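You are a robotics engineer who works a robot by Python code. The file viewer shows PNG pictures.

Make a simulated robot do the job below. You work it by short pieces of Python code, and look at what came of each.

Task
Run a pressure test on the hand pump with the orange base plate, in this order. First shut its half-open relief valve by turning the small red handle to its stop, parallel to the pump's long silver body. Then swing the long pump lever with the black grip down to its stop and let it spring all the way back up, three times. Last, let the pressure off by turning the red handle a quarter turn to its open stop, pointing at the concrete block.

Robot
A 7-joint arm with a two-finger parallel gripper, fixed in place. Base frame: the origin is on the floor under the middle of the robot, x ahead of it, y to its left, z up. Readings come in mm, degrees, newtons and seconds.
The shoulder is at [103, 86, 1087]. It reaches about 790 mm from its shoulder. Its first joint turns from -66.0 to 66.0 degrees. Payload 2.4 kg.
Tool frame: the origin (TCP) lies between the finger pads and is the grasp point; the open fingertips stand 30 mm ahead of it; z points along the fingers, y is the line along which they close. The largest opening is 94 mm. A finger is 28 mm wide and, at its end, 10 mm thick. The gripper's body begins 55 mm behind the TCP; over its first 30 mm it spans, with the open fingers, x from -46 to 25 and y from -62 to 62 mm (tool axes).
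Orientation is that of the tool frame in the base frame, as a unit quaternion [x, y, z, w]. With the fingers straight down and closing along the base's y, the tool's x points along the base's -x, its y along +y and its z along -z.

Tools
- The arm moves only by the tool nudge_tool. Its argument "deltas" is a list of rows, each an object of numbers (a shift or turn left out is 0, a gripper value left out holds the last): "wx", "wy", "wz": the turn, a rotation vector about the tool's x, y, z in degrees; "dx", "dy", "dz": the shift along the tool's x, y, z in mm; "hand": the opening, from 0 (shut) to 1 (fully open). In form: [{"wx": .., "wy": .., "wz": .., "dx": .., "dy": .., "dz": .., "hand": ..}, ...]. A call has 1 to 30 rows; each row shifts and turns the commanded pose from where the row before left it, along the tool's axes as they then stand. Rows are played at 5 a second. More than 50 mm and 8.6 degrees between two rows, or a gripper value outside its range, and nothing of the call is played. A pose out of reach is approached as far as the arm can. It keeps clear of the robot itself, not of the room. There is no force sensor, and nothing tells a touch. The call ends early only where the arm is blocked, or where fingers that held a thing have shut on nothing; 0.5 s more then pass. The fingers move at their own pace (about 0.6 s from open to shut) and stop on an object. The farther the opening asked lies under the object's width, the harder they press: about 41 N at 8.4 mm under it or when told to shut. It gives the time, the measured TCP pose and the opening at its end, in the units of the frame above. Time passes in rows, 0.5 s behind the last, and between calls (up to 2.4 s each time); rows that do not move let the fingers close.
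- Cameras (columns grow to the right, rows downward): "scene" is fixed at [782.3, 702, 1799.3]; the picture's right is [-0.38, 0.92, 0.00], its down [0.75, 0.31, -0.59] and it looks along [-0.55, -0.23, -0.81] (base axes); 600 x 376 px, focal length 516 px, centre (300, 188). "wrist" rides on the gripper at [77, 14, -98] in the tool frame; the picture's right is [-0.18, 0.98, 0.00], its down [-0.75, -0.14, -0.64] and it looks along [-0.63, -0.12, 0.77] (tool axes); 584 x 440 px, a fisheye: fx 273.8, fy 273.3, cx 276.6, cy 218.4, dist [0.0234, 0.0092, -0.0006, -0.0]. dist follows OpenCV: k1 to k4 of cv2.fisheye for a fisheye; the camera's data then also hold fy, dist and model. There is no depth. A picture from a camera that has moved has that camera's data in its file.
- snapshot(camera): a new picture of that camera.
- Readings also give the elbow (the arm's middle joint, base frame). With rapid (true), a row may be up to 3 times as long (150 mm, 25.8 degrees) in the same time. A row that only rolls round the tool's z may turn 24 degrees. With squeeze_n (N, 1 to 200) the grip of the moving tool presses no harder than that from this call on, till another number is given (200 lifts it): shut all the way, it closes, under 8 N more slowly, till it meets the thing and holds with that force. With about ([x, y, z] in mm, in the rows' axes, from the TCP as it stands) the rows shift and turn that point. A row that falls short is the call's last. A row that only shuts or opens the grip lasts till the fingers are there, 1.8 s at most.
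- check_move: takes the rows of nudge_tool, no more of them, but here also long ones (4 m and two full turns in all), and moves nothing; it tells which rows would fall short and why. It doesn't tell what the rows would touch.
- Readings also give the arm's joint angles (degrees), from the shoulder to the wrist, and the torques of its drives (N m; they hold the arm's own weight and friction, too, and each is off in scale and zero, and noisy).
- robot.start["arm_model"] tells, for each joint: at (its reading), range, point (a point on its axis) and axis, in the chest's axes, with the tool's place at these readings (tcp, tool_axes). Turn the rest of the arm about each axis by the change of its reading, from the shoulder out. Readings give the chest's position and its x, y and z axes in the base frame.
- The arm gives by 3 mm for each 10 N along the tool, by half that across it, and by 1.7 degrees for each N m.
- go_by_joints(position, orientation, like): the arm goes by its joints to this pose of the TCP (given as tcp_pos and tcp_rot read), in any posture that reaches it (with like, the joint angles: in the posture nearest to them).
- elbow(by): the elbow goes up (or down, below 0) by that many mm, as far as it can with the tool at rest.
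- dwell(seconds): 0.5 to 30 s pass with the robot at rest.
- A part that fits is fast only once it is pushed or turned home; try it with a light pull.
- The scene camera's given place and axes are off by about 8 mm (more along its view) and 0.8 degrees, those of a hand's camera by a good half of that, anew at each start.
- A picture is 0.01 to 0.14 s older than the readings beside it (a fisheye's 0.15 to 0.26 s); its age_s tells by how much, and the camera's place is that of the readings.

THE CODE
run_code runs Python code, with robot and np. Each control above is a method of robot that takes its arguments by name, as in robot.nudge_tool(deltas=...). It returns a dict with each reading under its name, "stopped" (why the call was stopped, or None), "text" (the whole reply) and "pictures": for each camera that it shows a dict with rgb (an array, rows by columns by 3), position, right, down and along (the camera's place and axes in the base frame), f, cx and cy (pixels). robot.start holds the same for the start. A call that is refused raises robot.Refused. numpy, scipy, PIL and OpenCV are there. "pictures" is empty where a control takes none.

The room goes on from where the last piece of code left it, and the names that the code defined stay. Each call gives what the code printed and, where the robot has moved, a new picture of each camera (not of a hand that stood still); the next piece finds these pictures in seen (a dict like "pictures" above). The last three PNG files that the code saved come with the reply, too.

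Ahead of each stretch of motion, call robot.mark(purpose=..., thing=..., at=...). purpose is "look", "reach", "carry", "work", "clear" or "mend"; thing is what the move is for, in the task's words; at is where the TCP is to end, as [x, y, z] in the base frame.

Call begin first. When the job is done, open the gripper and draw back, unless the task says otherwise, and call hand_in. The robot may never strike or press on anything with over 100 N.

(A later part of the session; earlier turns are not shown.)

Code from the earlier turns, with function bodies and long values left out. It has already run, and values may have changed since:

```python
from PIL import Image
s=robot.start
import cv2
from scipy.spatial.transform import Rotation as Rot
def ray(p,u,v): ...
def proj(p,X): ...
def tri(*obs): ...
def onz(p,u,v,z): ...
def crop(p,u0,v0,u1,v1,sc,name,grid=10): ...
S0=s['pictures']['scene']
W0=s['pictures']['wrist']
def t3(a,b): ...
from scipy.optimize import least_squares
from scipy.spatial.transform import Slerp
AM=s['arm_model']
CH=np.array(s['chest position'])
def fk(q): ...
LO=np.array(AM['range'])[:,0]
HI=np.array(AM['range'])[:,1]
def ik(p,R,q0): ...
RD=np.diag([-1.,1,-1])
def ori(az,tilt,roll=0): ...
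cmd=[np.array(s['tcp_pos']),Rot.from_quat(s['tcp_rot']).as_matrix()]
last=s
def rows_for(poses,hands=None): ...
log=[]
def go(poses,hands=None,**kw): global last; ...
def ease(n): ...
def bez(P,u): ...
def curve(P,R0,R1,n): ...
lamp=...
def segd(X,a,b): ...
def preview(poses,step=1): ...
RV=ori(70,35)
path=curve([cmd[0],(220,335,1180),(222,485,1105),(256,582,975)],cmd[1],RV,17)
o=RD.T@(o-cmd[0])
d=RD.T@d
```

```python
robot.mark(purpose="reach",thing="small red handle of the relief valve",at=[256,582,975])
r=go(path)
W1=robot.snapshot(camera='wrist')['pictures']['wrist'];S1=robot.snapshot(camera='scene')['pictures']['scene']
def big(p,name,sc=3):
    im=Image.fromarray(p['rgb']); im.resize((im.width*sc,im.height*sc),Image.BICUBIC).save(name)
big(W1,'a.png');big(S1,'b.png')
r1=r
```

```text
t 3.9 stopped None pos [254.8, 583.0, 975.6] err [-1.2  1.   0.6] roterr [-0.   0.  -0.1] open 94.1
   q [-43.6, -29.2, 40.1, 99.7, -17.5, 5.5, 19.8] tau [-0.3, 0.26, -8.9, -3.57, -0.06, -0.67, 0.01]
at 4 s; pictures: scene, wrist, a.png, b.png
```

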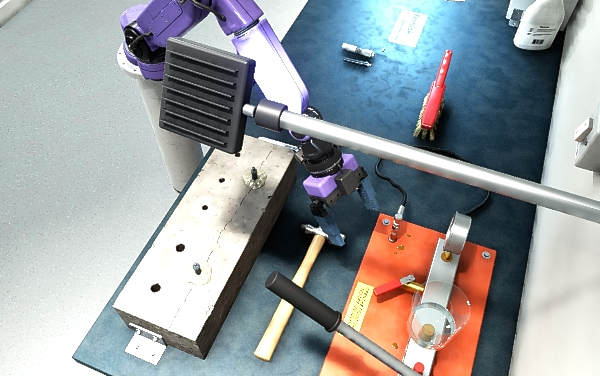

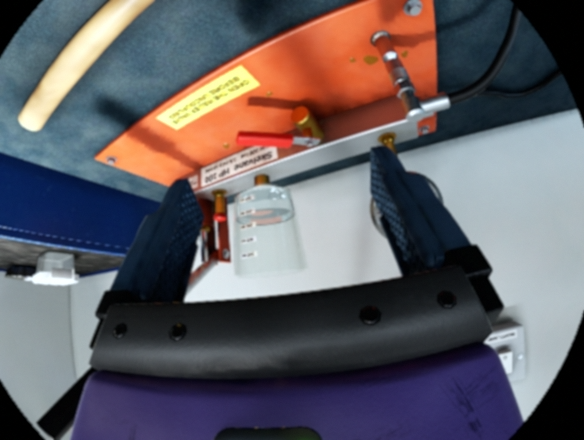

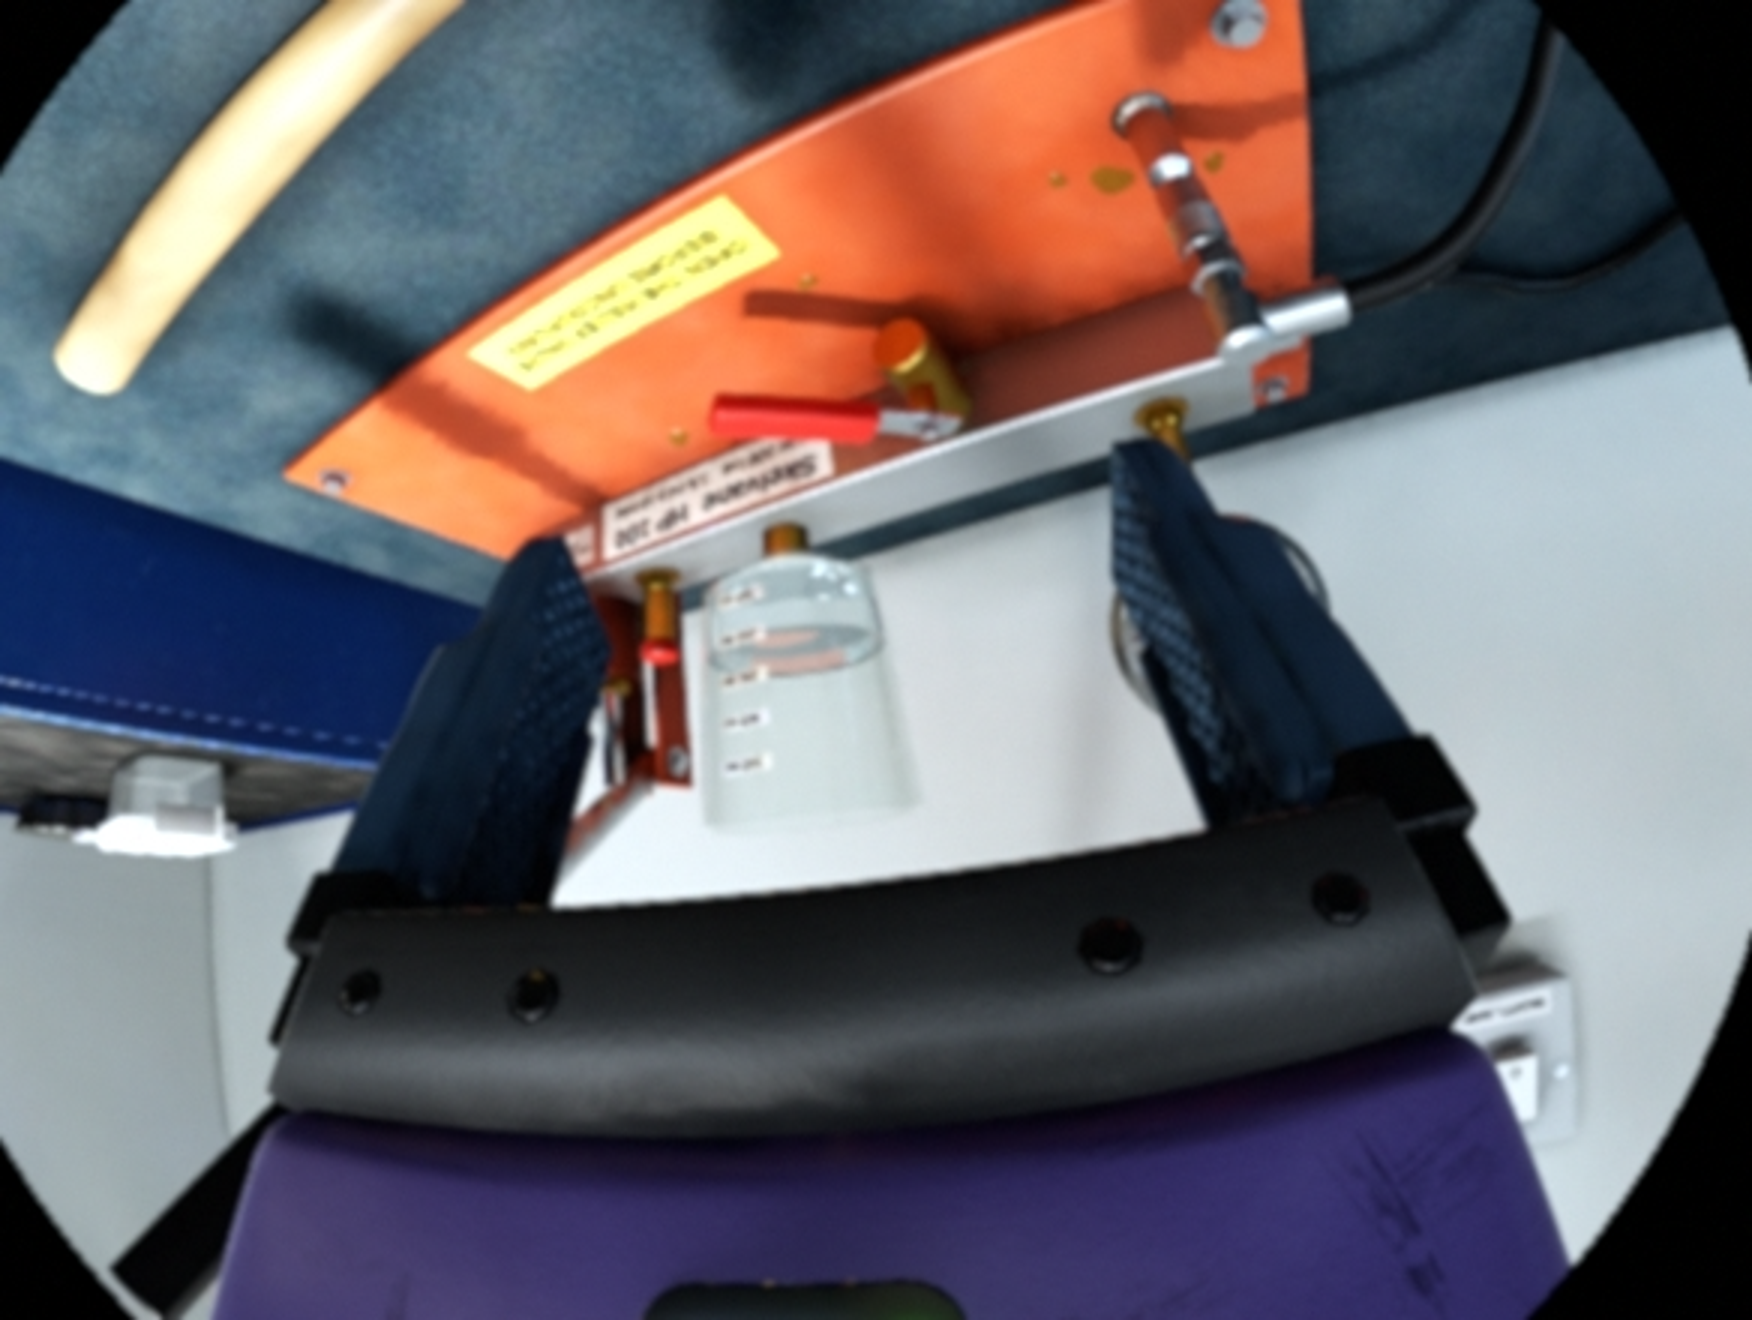

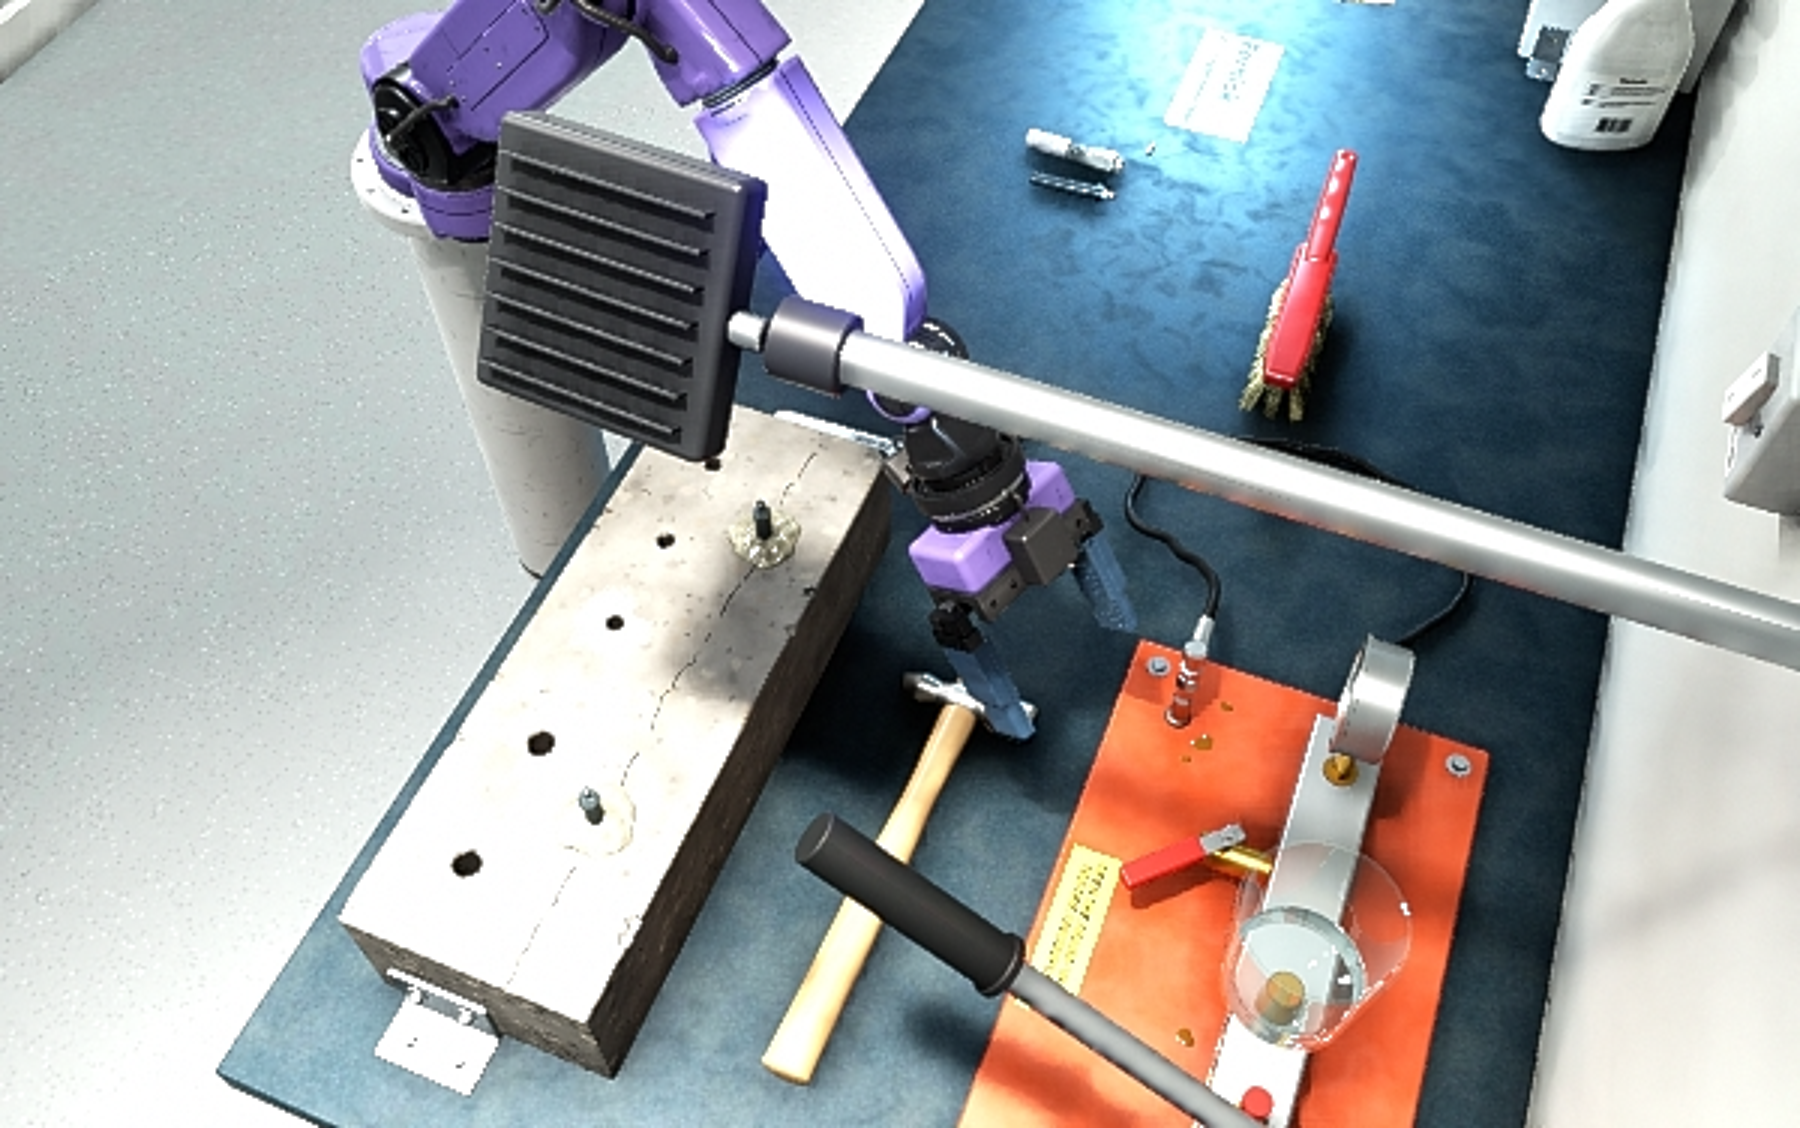

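```python
crop(W1,150,55,340,290,6,'a.png');crop(S1,295,140,400,260,10,'b.png');crop(S1,255,260,375,350,10,'c.png')
```

```text
at 4 s; pictures: a.png, b.png, c.png
```

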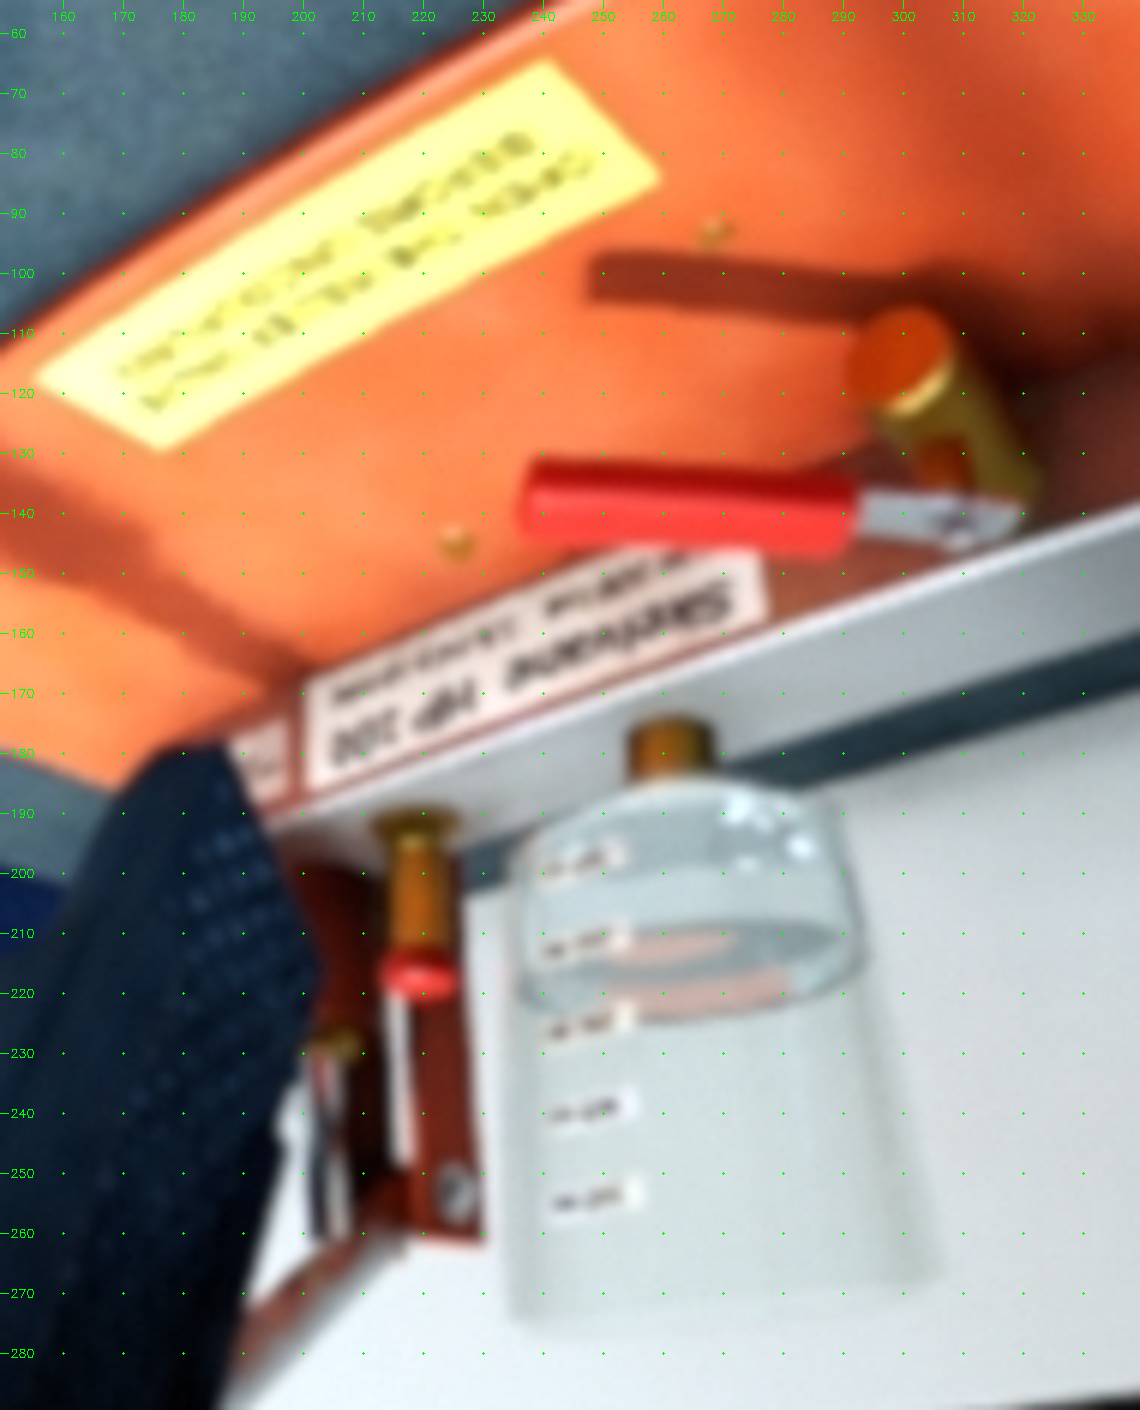

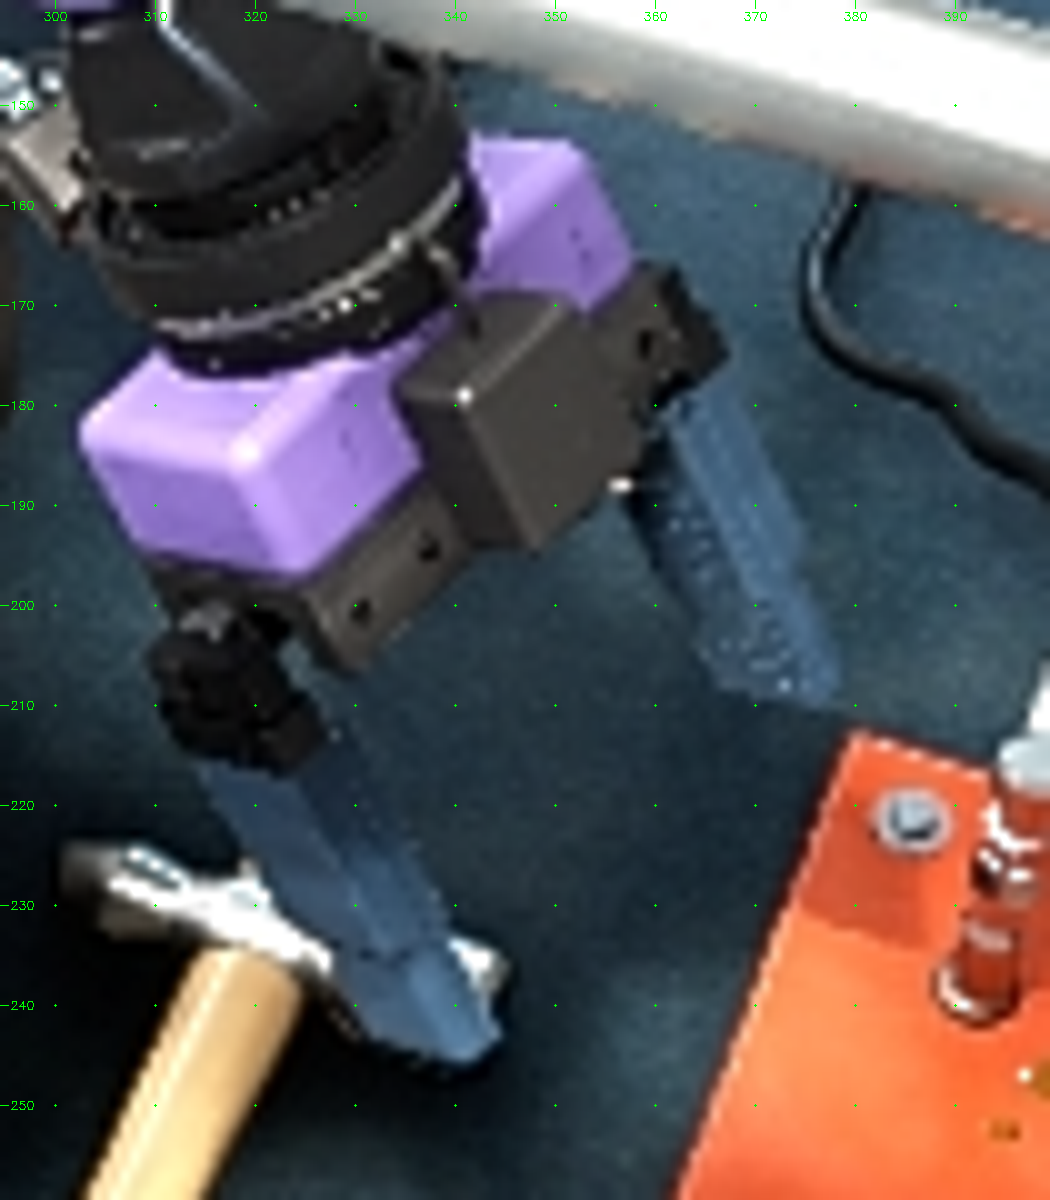

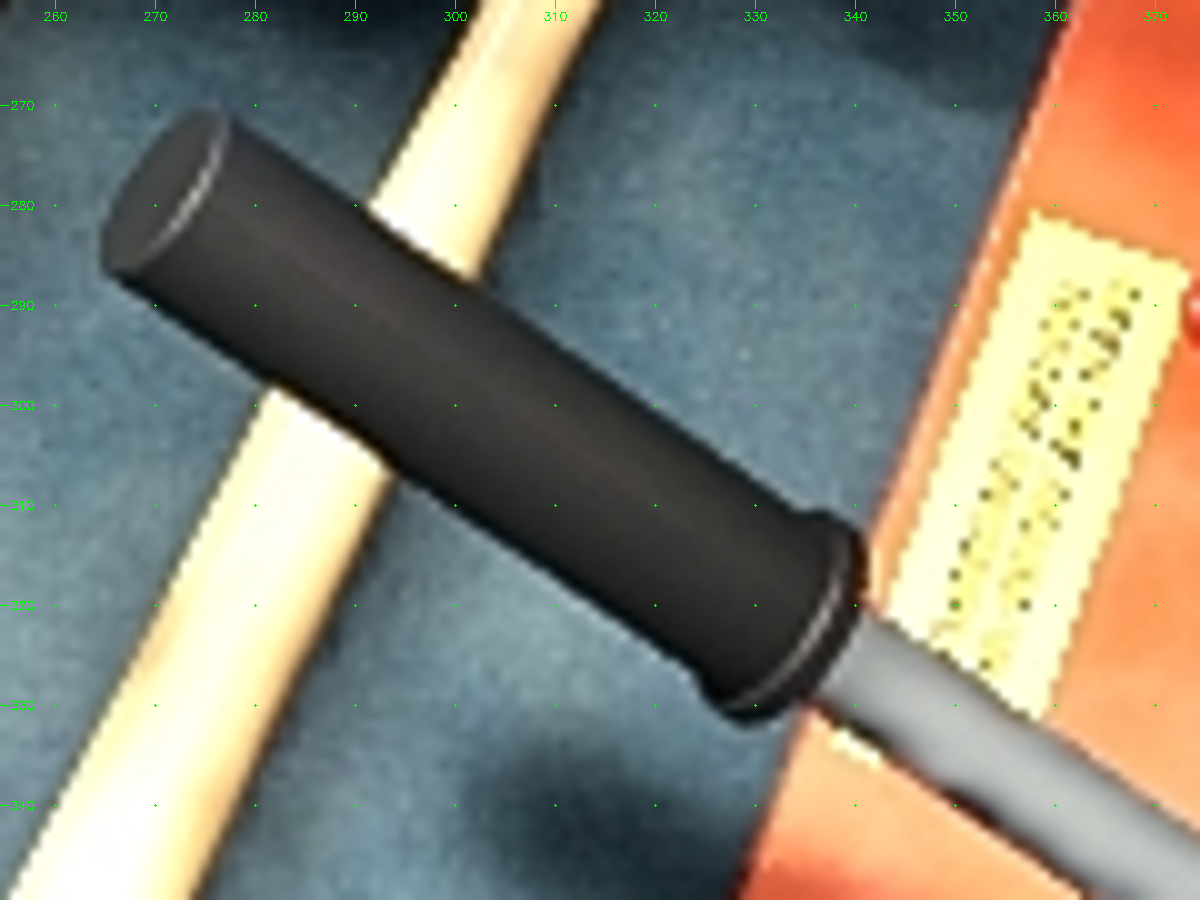

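```python
def pose_of(r):return np.array(r['tcp_pos'],float),Rot.from_quat(r['tcp_rot']).as_matrix()
views={'S':(S0,None),'W0':(W0,pose_of(s)),'W1':(W1,pose_of(r1))}
c3=lambda u,v:(u/3-.33,v/3-.33)
OBS={
'A':dict(S=(357.7,280.4),W0=(416.3,59.3),W1=(240.8,64.0)),
'B':dict(S=(373.8,286),W0=(430.3,59.2),W1=(260.2,84.2)),
'C':dict(W0=(428.7,109),W1=(176.3,130)),
'D':dict(W0=(415.7,109.5),W1=(154.8,117.3)),
'd1':dict(S=(400.3,247.3),W0=(439.3,12),W1=(370.3,59.3)),
'd2':dict(S=(395,252.6),W0=(436.7,19),W1=(352.3,59.7)),
'd3':dict(S=(394.5,345.3),W0=(454.3,99.8),W1=(225.6,145)),
'd4':dict(S=(408.3,235),W1=(404.3,53.7)),
'b1':dict(S=(385.6,221.5),W1=(412.7,7)),
'b2':dict(S=(485.6,254.5),W1=(424.3,129.5)),
'b3':dict(W0=(417.2,152.8),W1=(111,160.7)),
'pc':dict(W0=(409.3,159.7),W1=(94,158)),
'piv':dict(S=(409,278.5),W0=(464.8,53.5),W1=(309,142.5)),
'knob':dict(S=(418.7,366.7),W0=(484.5,131.3),W1=(219.5,218)),
'gb':dict(S=(446.3,256.5),W0=(484,20),W1=(387,137.5)),
'htip':dict(S=(375,292),W0=(443,78.5),W1=(237,140.5)),
'h5':dict(S=c3(467,863),W0=c3(857,533)),'h4':dict(S=c3(541,742),W0=c3(835,418)),'h3':dict(S=c3(615,622),W0=c3(805,271)),'h2':dict(S=c3(666,540),W0=c3(779,151)),'h1':dict(S=c3(712,463),W0=c3(751,25)),
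}
PL=[['A','B','C','D','d1','d2','d3','d4','pc'],['h1','h2','h3','h4','h5'],['b1','b2','b3']]
def adj(p,x,pose=None,e=np.zeros(6)):
    q=dict(p)
    if pose is None:
        dR=Rot.from_rotvec(x[3:6],degrees=True).as_matrix();dt=x[:3]
    else:
        R=pose[1];dR=Rot.from_rotvec(R@x[9:12]+e[3:],degrees=True).as_matrix();dt=R@x[6:9]+e[:3]
    q['position']=p['position']+dt
    for k in('right','down','along'):q[k]=dR@p[k]
    return q
SF=[(pose_of(r1),(0,47,29),(370.3,208.8)),(pose_of(r1),(0,-55,29),(335.5,244.5))]
def bundle():
    names=list(OBS);vn=[v for v in views if v!='S']
    X0=np.array([tri(*[(views[v][0],*uv) for v,uv in OBS[n].items()])[0] for n in names])
    n0=14+6*len(vn)
    def cams(x):
        C={'S':adj(S0,x)}
        for i,v in enumerate(vn):C[v]=adj(views[v][0],x,views[v][1],x[14+6*i:20+6*i])
        return C
    def f(x):
        C=cams(x);X=dict(zip(names,x[n0:].reshape(-1,3)));res=[]
        for n in names:
            for v,uv in OBS[n].items():res+=list((proj(C[v],X[n])-uv)/0.5)
        for g in PL:
            z=np.array([X[n][2] for n in g]);res+=list((z-z.mean())/0.4)
        res+=list(x[:3]/7)+list(x[3:6]/.6)+list(x[6:9]/3.5)+list(x[9:12]/.4)+[(x[12]-12)/3,(x[13]-29)/1.5]
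        for i in range(len(vn)):res+=list(x[14+6*i:17+6*i]/.7)+list(x[17+6*i:20+6*i]/.12)
        for (p,R),t,uv in SF:res+=list((proj(C['S'],p+R@np.array(t))-uv)/1.2)
        p,R=views['W0'][1];c=adj(W0,x,(p,R));w,zz=x[12:14]
        for t,uv in [((w,-47,zz),c3(563,537)),((-w,-47,zz),c3(608,650)),((w,47,zz),c3(1115,445)),((-w,47,zz),c3(1113,575))]:res+=list((proj(c,p+R@np.array(t))-uv)/1.5)
        return np.array(res)
    x0=np.r_[np.zeros(12),12,29,np.zeros(6*len(vn)),X0.ravel()]
    o=least_squares(f,x0,loss='soft_l1')
    print('rms',np.sqrt(np.mean(o.fun**2)),'x',np.round(o.x[:n0],2).tolist())
    return o.x,cams(o.x),dict(zip(names,o.x[n0:].reshape(-1,3)))
XC,C,PT=bundle()
for n in PT:print(n,PT[n],[np.round(proj(C[v],PT[n])-uv,1).tolist() for v,uv in OBS[n].items()])
print('grip end',tri((C['S'],270.8,278.8),(C['W1'],46.5,430)))
print('lever pin',tri((C['W0'],507.5,150),(C['W1'],225.8,253)))
print('collar',tri((C['W0'],473,198),(C['S'],333.5,321.5)))
crop(W1,10,350,120,440,9,'a.png')
```

```text
rms 0.5824048524129924 x [-3.87, -3.01, -9.91, 0.11, -0.44, -0.18, -2.03, -3.22, 3.8, -0.38, 0.06, -0.2, 12.98, 23.68, 0.08, 0.25, 0.27, 0.16, -0.02, 0.06, -0.22, -0.04, -0.13, -0.03, -0.02, -0.04]
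A [300.4 630.1 809.9] [[0.0, 0.3], [0.4, -0.1], [-0.1, -0.2]]
B [300.5 665.  810. ] [[0.0, 0.6], [-0.2, -0.1], [0.1, -0.1]]
C [423.5 666.8 809.8] [[-0.0, -0.0], [-0.0, 0.0]]
D [422.4 631.1 809.8] [[0.2, -0.2], [-0.1, 0.0]]
d1 [190.7 690.1 809.8] [[0.1, -0.0], [0.1, -0.3], [-0.2, -0.1]]
d2 [207.5 682.7 809.8] [[-0.1, -0.1], [-0.0, -0.0], [0.0, 0.1]]
d3 [401.7 738.5 809.7] [[0.0, -0.0], [-0.6, -0.2], [0.1, 0.5]]
d4 [155.3 697.4 809.8] [[-0.2, 0.3], [0.1, 0.0]]
b1 [141.1 640.8 812.6] [[-0.3, -0.3], [-0.0, 0.2]]
b2 [139.9 863.  812.7] [[0.1, -0.2], [-0.1, -0.1]]
b3 [542.6 643.9 812.7] [[0.4, 0.3], [-0.0, -0.5]]
pc [559.9 623.1 809.7] [[0.3, -0.6], [-0.3, 0.3]]
piv [281.  725.7 859.2] [[0.2, -0.2], [-0.2, 1.2], [0.1, -0.1]]
knob [454.  783.8 892.9] [[-0.1, 0.1], [-0.3, -0.0], [0.2, 0.1]]
gb [200.  783.1 850.8] [[0.1, -0.2], [0.1, -0.1], [-0.1, -0.1]]
htip [336.1 671.1 861.7] [[-0.6, -0.0], [0.5, 0.6], [0.2, -0.1]]
h5 [503.7 296.6 911. ] [[-0.1, -0.2], [0.2, 0.2]]
h4 [413.  296.4 911.1] [[0.1, 0.0], [-0.1, 0.0]]
h3 [312.8 296.1 911.1] [[0.1, 0.1], [-0.1, 0.0]]
h2 [237.8 295.7 911.1] [[-0.0, 0.1], [-0.0, -0.1]]
h1 [162.2 294.9 911.1] [[0.2, 0.1], [-0.2, 0.0]]
grip end (array([ 502.9,  541.6, 1137. ]), [0.4, 0.4])
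lever pin (array([485.2, 833.6, 936.5]), [0.7, 0.7])
collar (array([ 500.6,  638. , 1069.9]), [1.7, 1.7])
at 4 s; pictures: a.png
```

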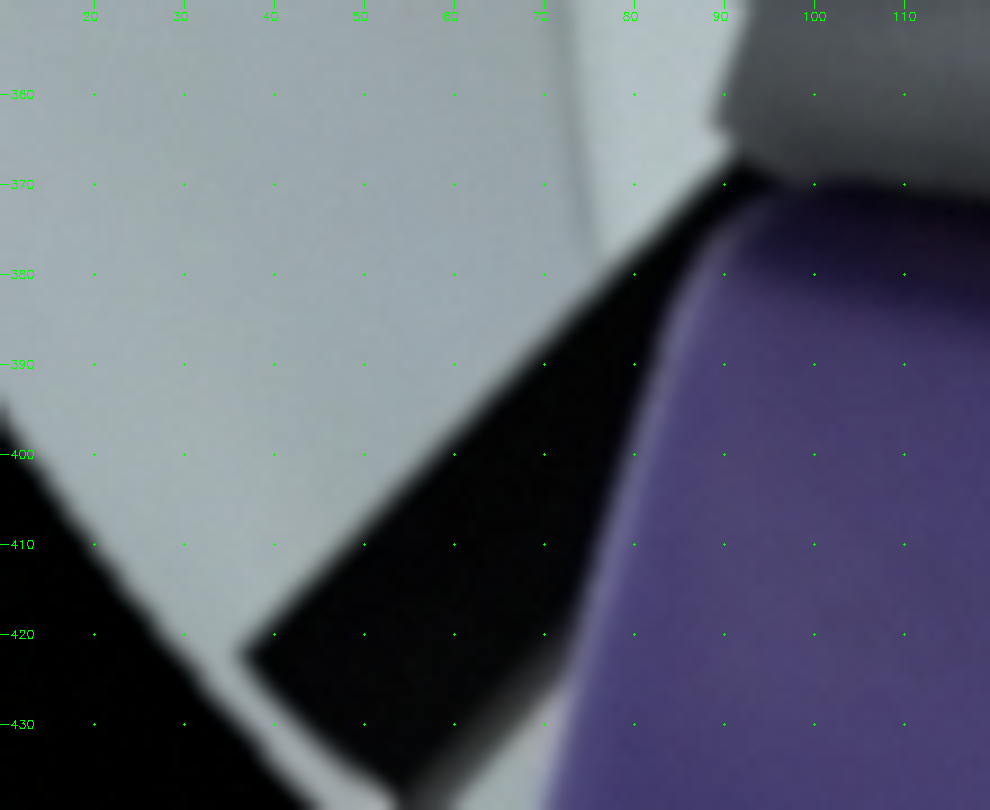

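```python
PV=np.array([281,725.8])
def vpos(th,rad,off,z):
    t=np.radians(th);u=np.array([np.cos(t),np.sin(t)]);n=np.array([-np.sin(t),np.cos(t)])
    return np.r_[PV+rad*u+off*n,z]
p_start=vpos(-45,55,-34,856)
path=curve([cmd[0],p_start-60*RV[:,2],p_start],RV,RV,9)
print(p_start);preview(path,3)
robot.mark(purpose="reach",thing="small red handle of the relief valve",at=p_start.tolist())
r2=go(path,[0]*len(path))
W2=robot.snapshot(camera='wrist')['pictures']['wrist'];S2=robot.snapshot(camera='scene')['pictures']['scene']
big(W2,'a.png');crop(S2,320,200,480,350,8,'b.png')
```

```text
[295.8 662.9 856. ]
0 [257.7 584.9 970.8] e0.0 [-42.8 -30.   41.2  98.6 -16.6   5.5  18.7] wr [ 218.8  478.1 1133. ] lamp: fore 206 hand 246
3 [276.4 619.3 920.8] e0.0 [-41.2 -30.9  53.8  85.5 -12.3   5.8  14. ] wr [ 237.5  512.6 1083. ] lamp: fore 214 hand 271
6 [292.9 655.1 867.8] e0.0 [-41.1 -30.5  67.7  68.3  -6.    9.    7.2] wr [ 254.   548.3 1029.9] lamp: fore 233 hand 311
8 [295.8 662.9 856. ] e0.0 [-41.6 -29.8  70.9  64.   -4.8  10.1   5.9] wr [ 257.   556.1 1018.1] lamp: fore 239 hand 321
max step 25.993822542297874 1.487251096152214e-14
t 6.1 stopped None pos [296.0, 662.6, 856.4] err [ 0.2 -0.3  0.4] roterr [-0.1 -0.  -0.2] open 0.0
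   q [-41.8, -29.7, 71.0, 64.0, -5.2, 10.3, 6.5] tau [-0.44, 0.21, -11.26, -3.56, -0.06, -0.66, 0.01]
at 6 s; pictures: scene, wrist, a.png, b.png
```

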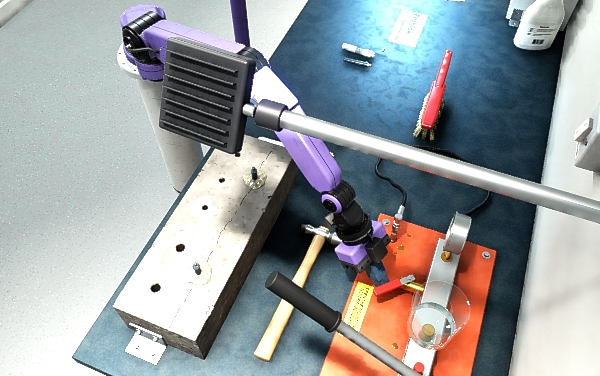

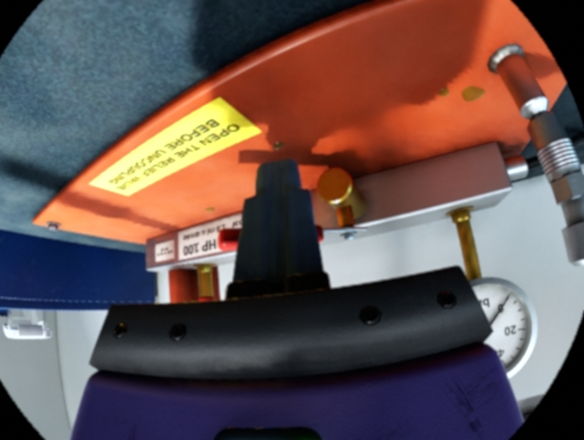

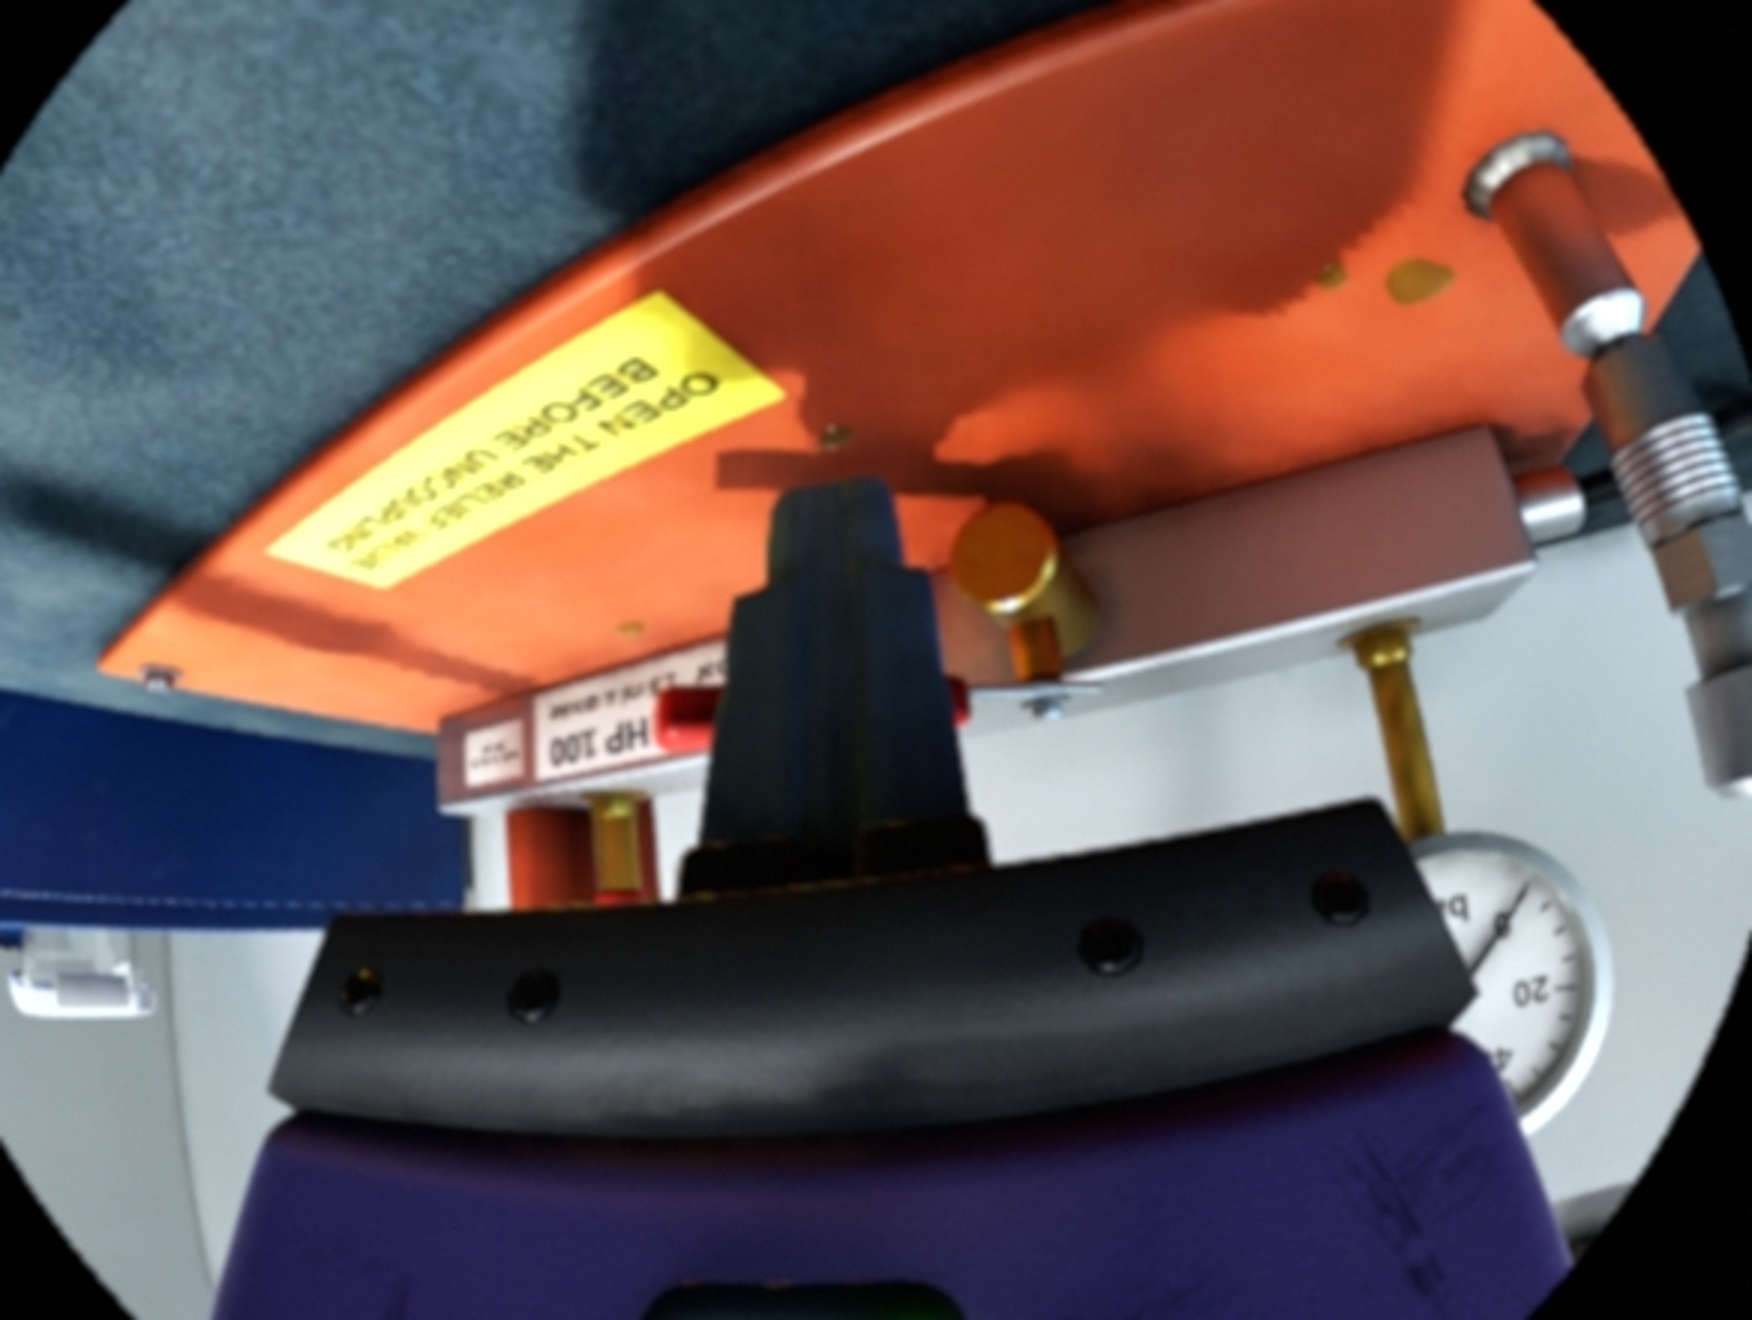

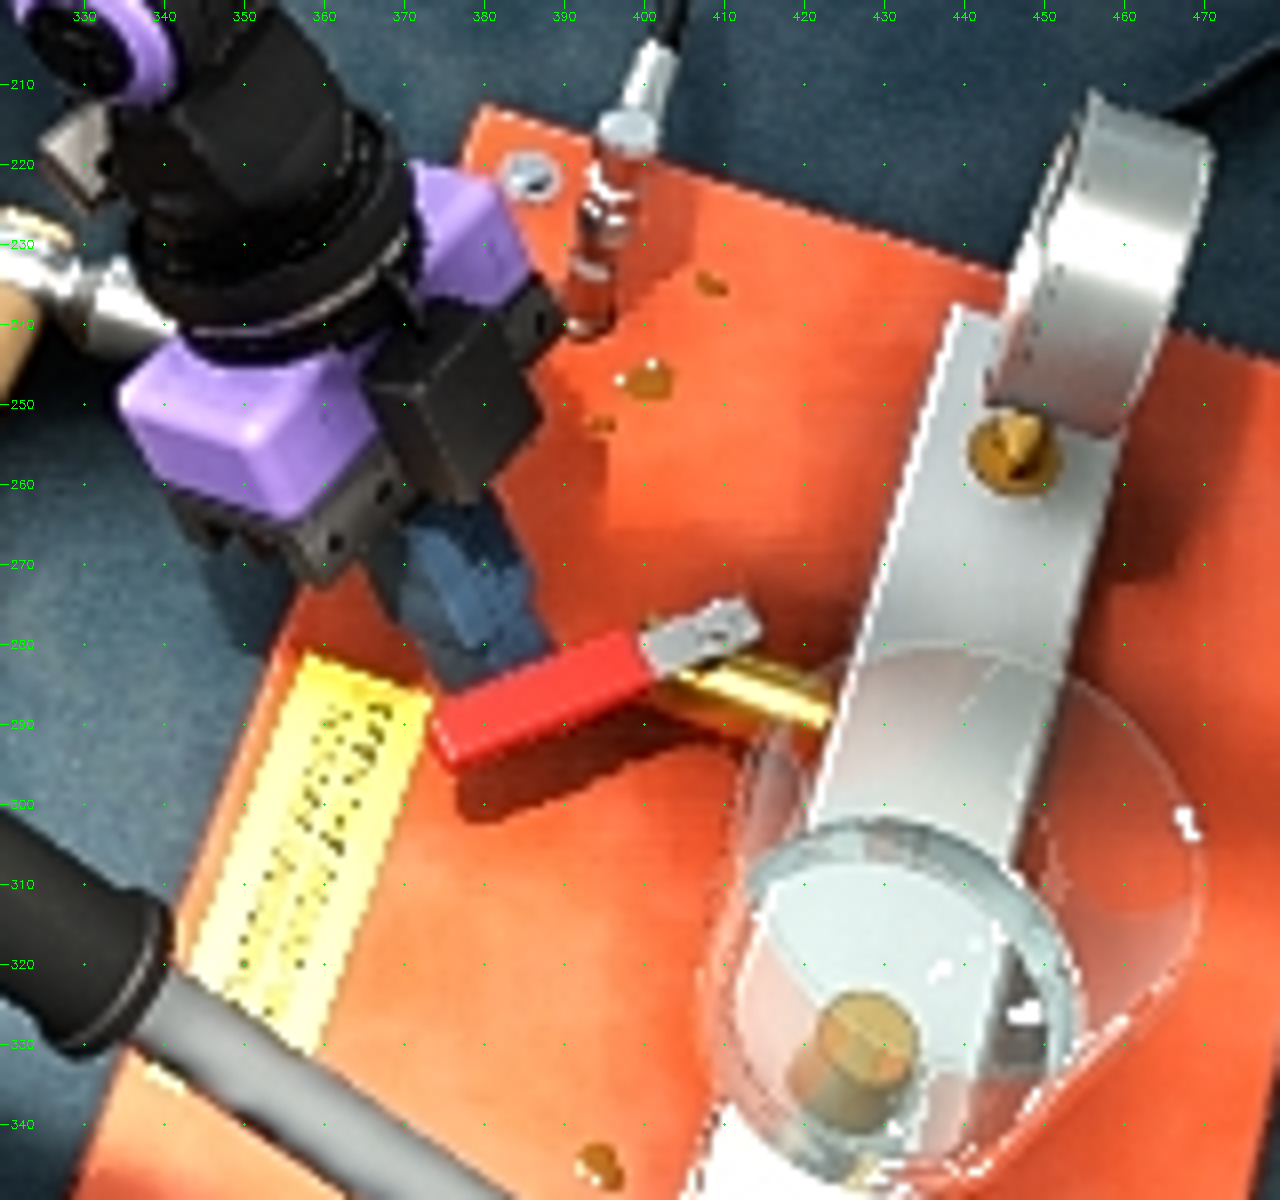

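```python
poses=[]
for u in ease(11):
    th=-45+48*u; off=-26-8*max(0,1-u*3)
    poses.append((vpos(th,55,off,856),RV))
robot.mark(purpose="work",thing="small red handle of the relief valve",at=poses[-1][0].tolist())
r3=go(poses)
W3=robot.snapshot(camera='wrist')['pictures']['wrist'];S3=robot.snapshot(camera='scene')['pictures']['scene']
big(W3,'a.png');crop(S3,320,200,480,350,8,'b.png')
```

```text
t 8.6 stopped None pos [335.6, 696.7, 851.8] err [-1.7 -6.  -4.2] roterr [-1.   0.4  0.3] open 0.0
   q [-45.8, -21.8, 82.9, 37.5, 3.4, 25.8, -5.1] tau [-0.61, 0.91, -17.84, -10.43, 0.13, -4.19, 0.08]
at 9 s; pictures: scene, wrist, a.png, b.png
```

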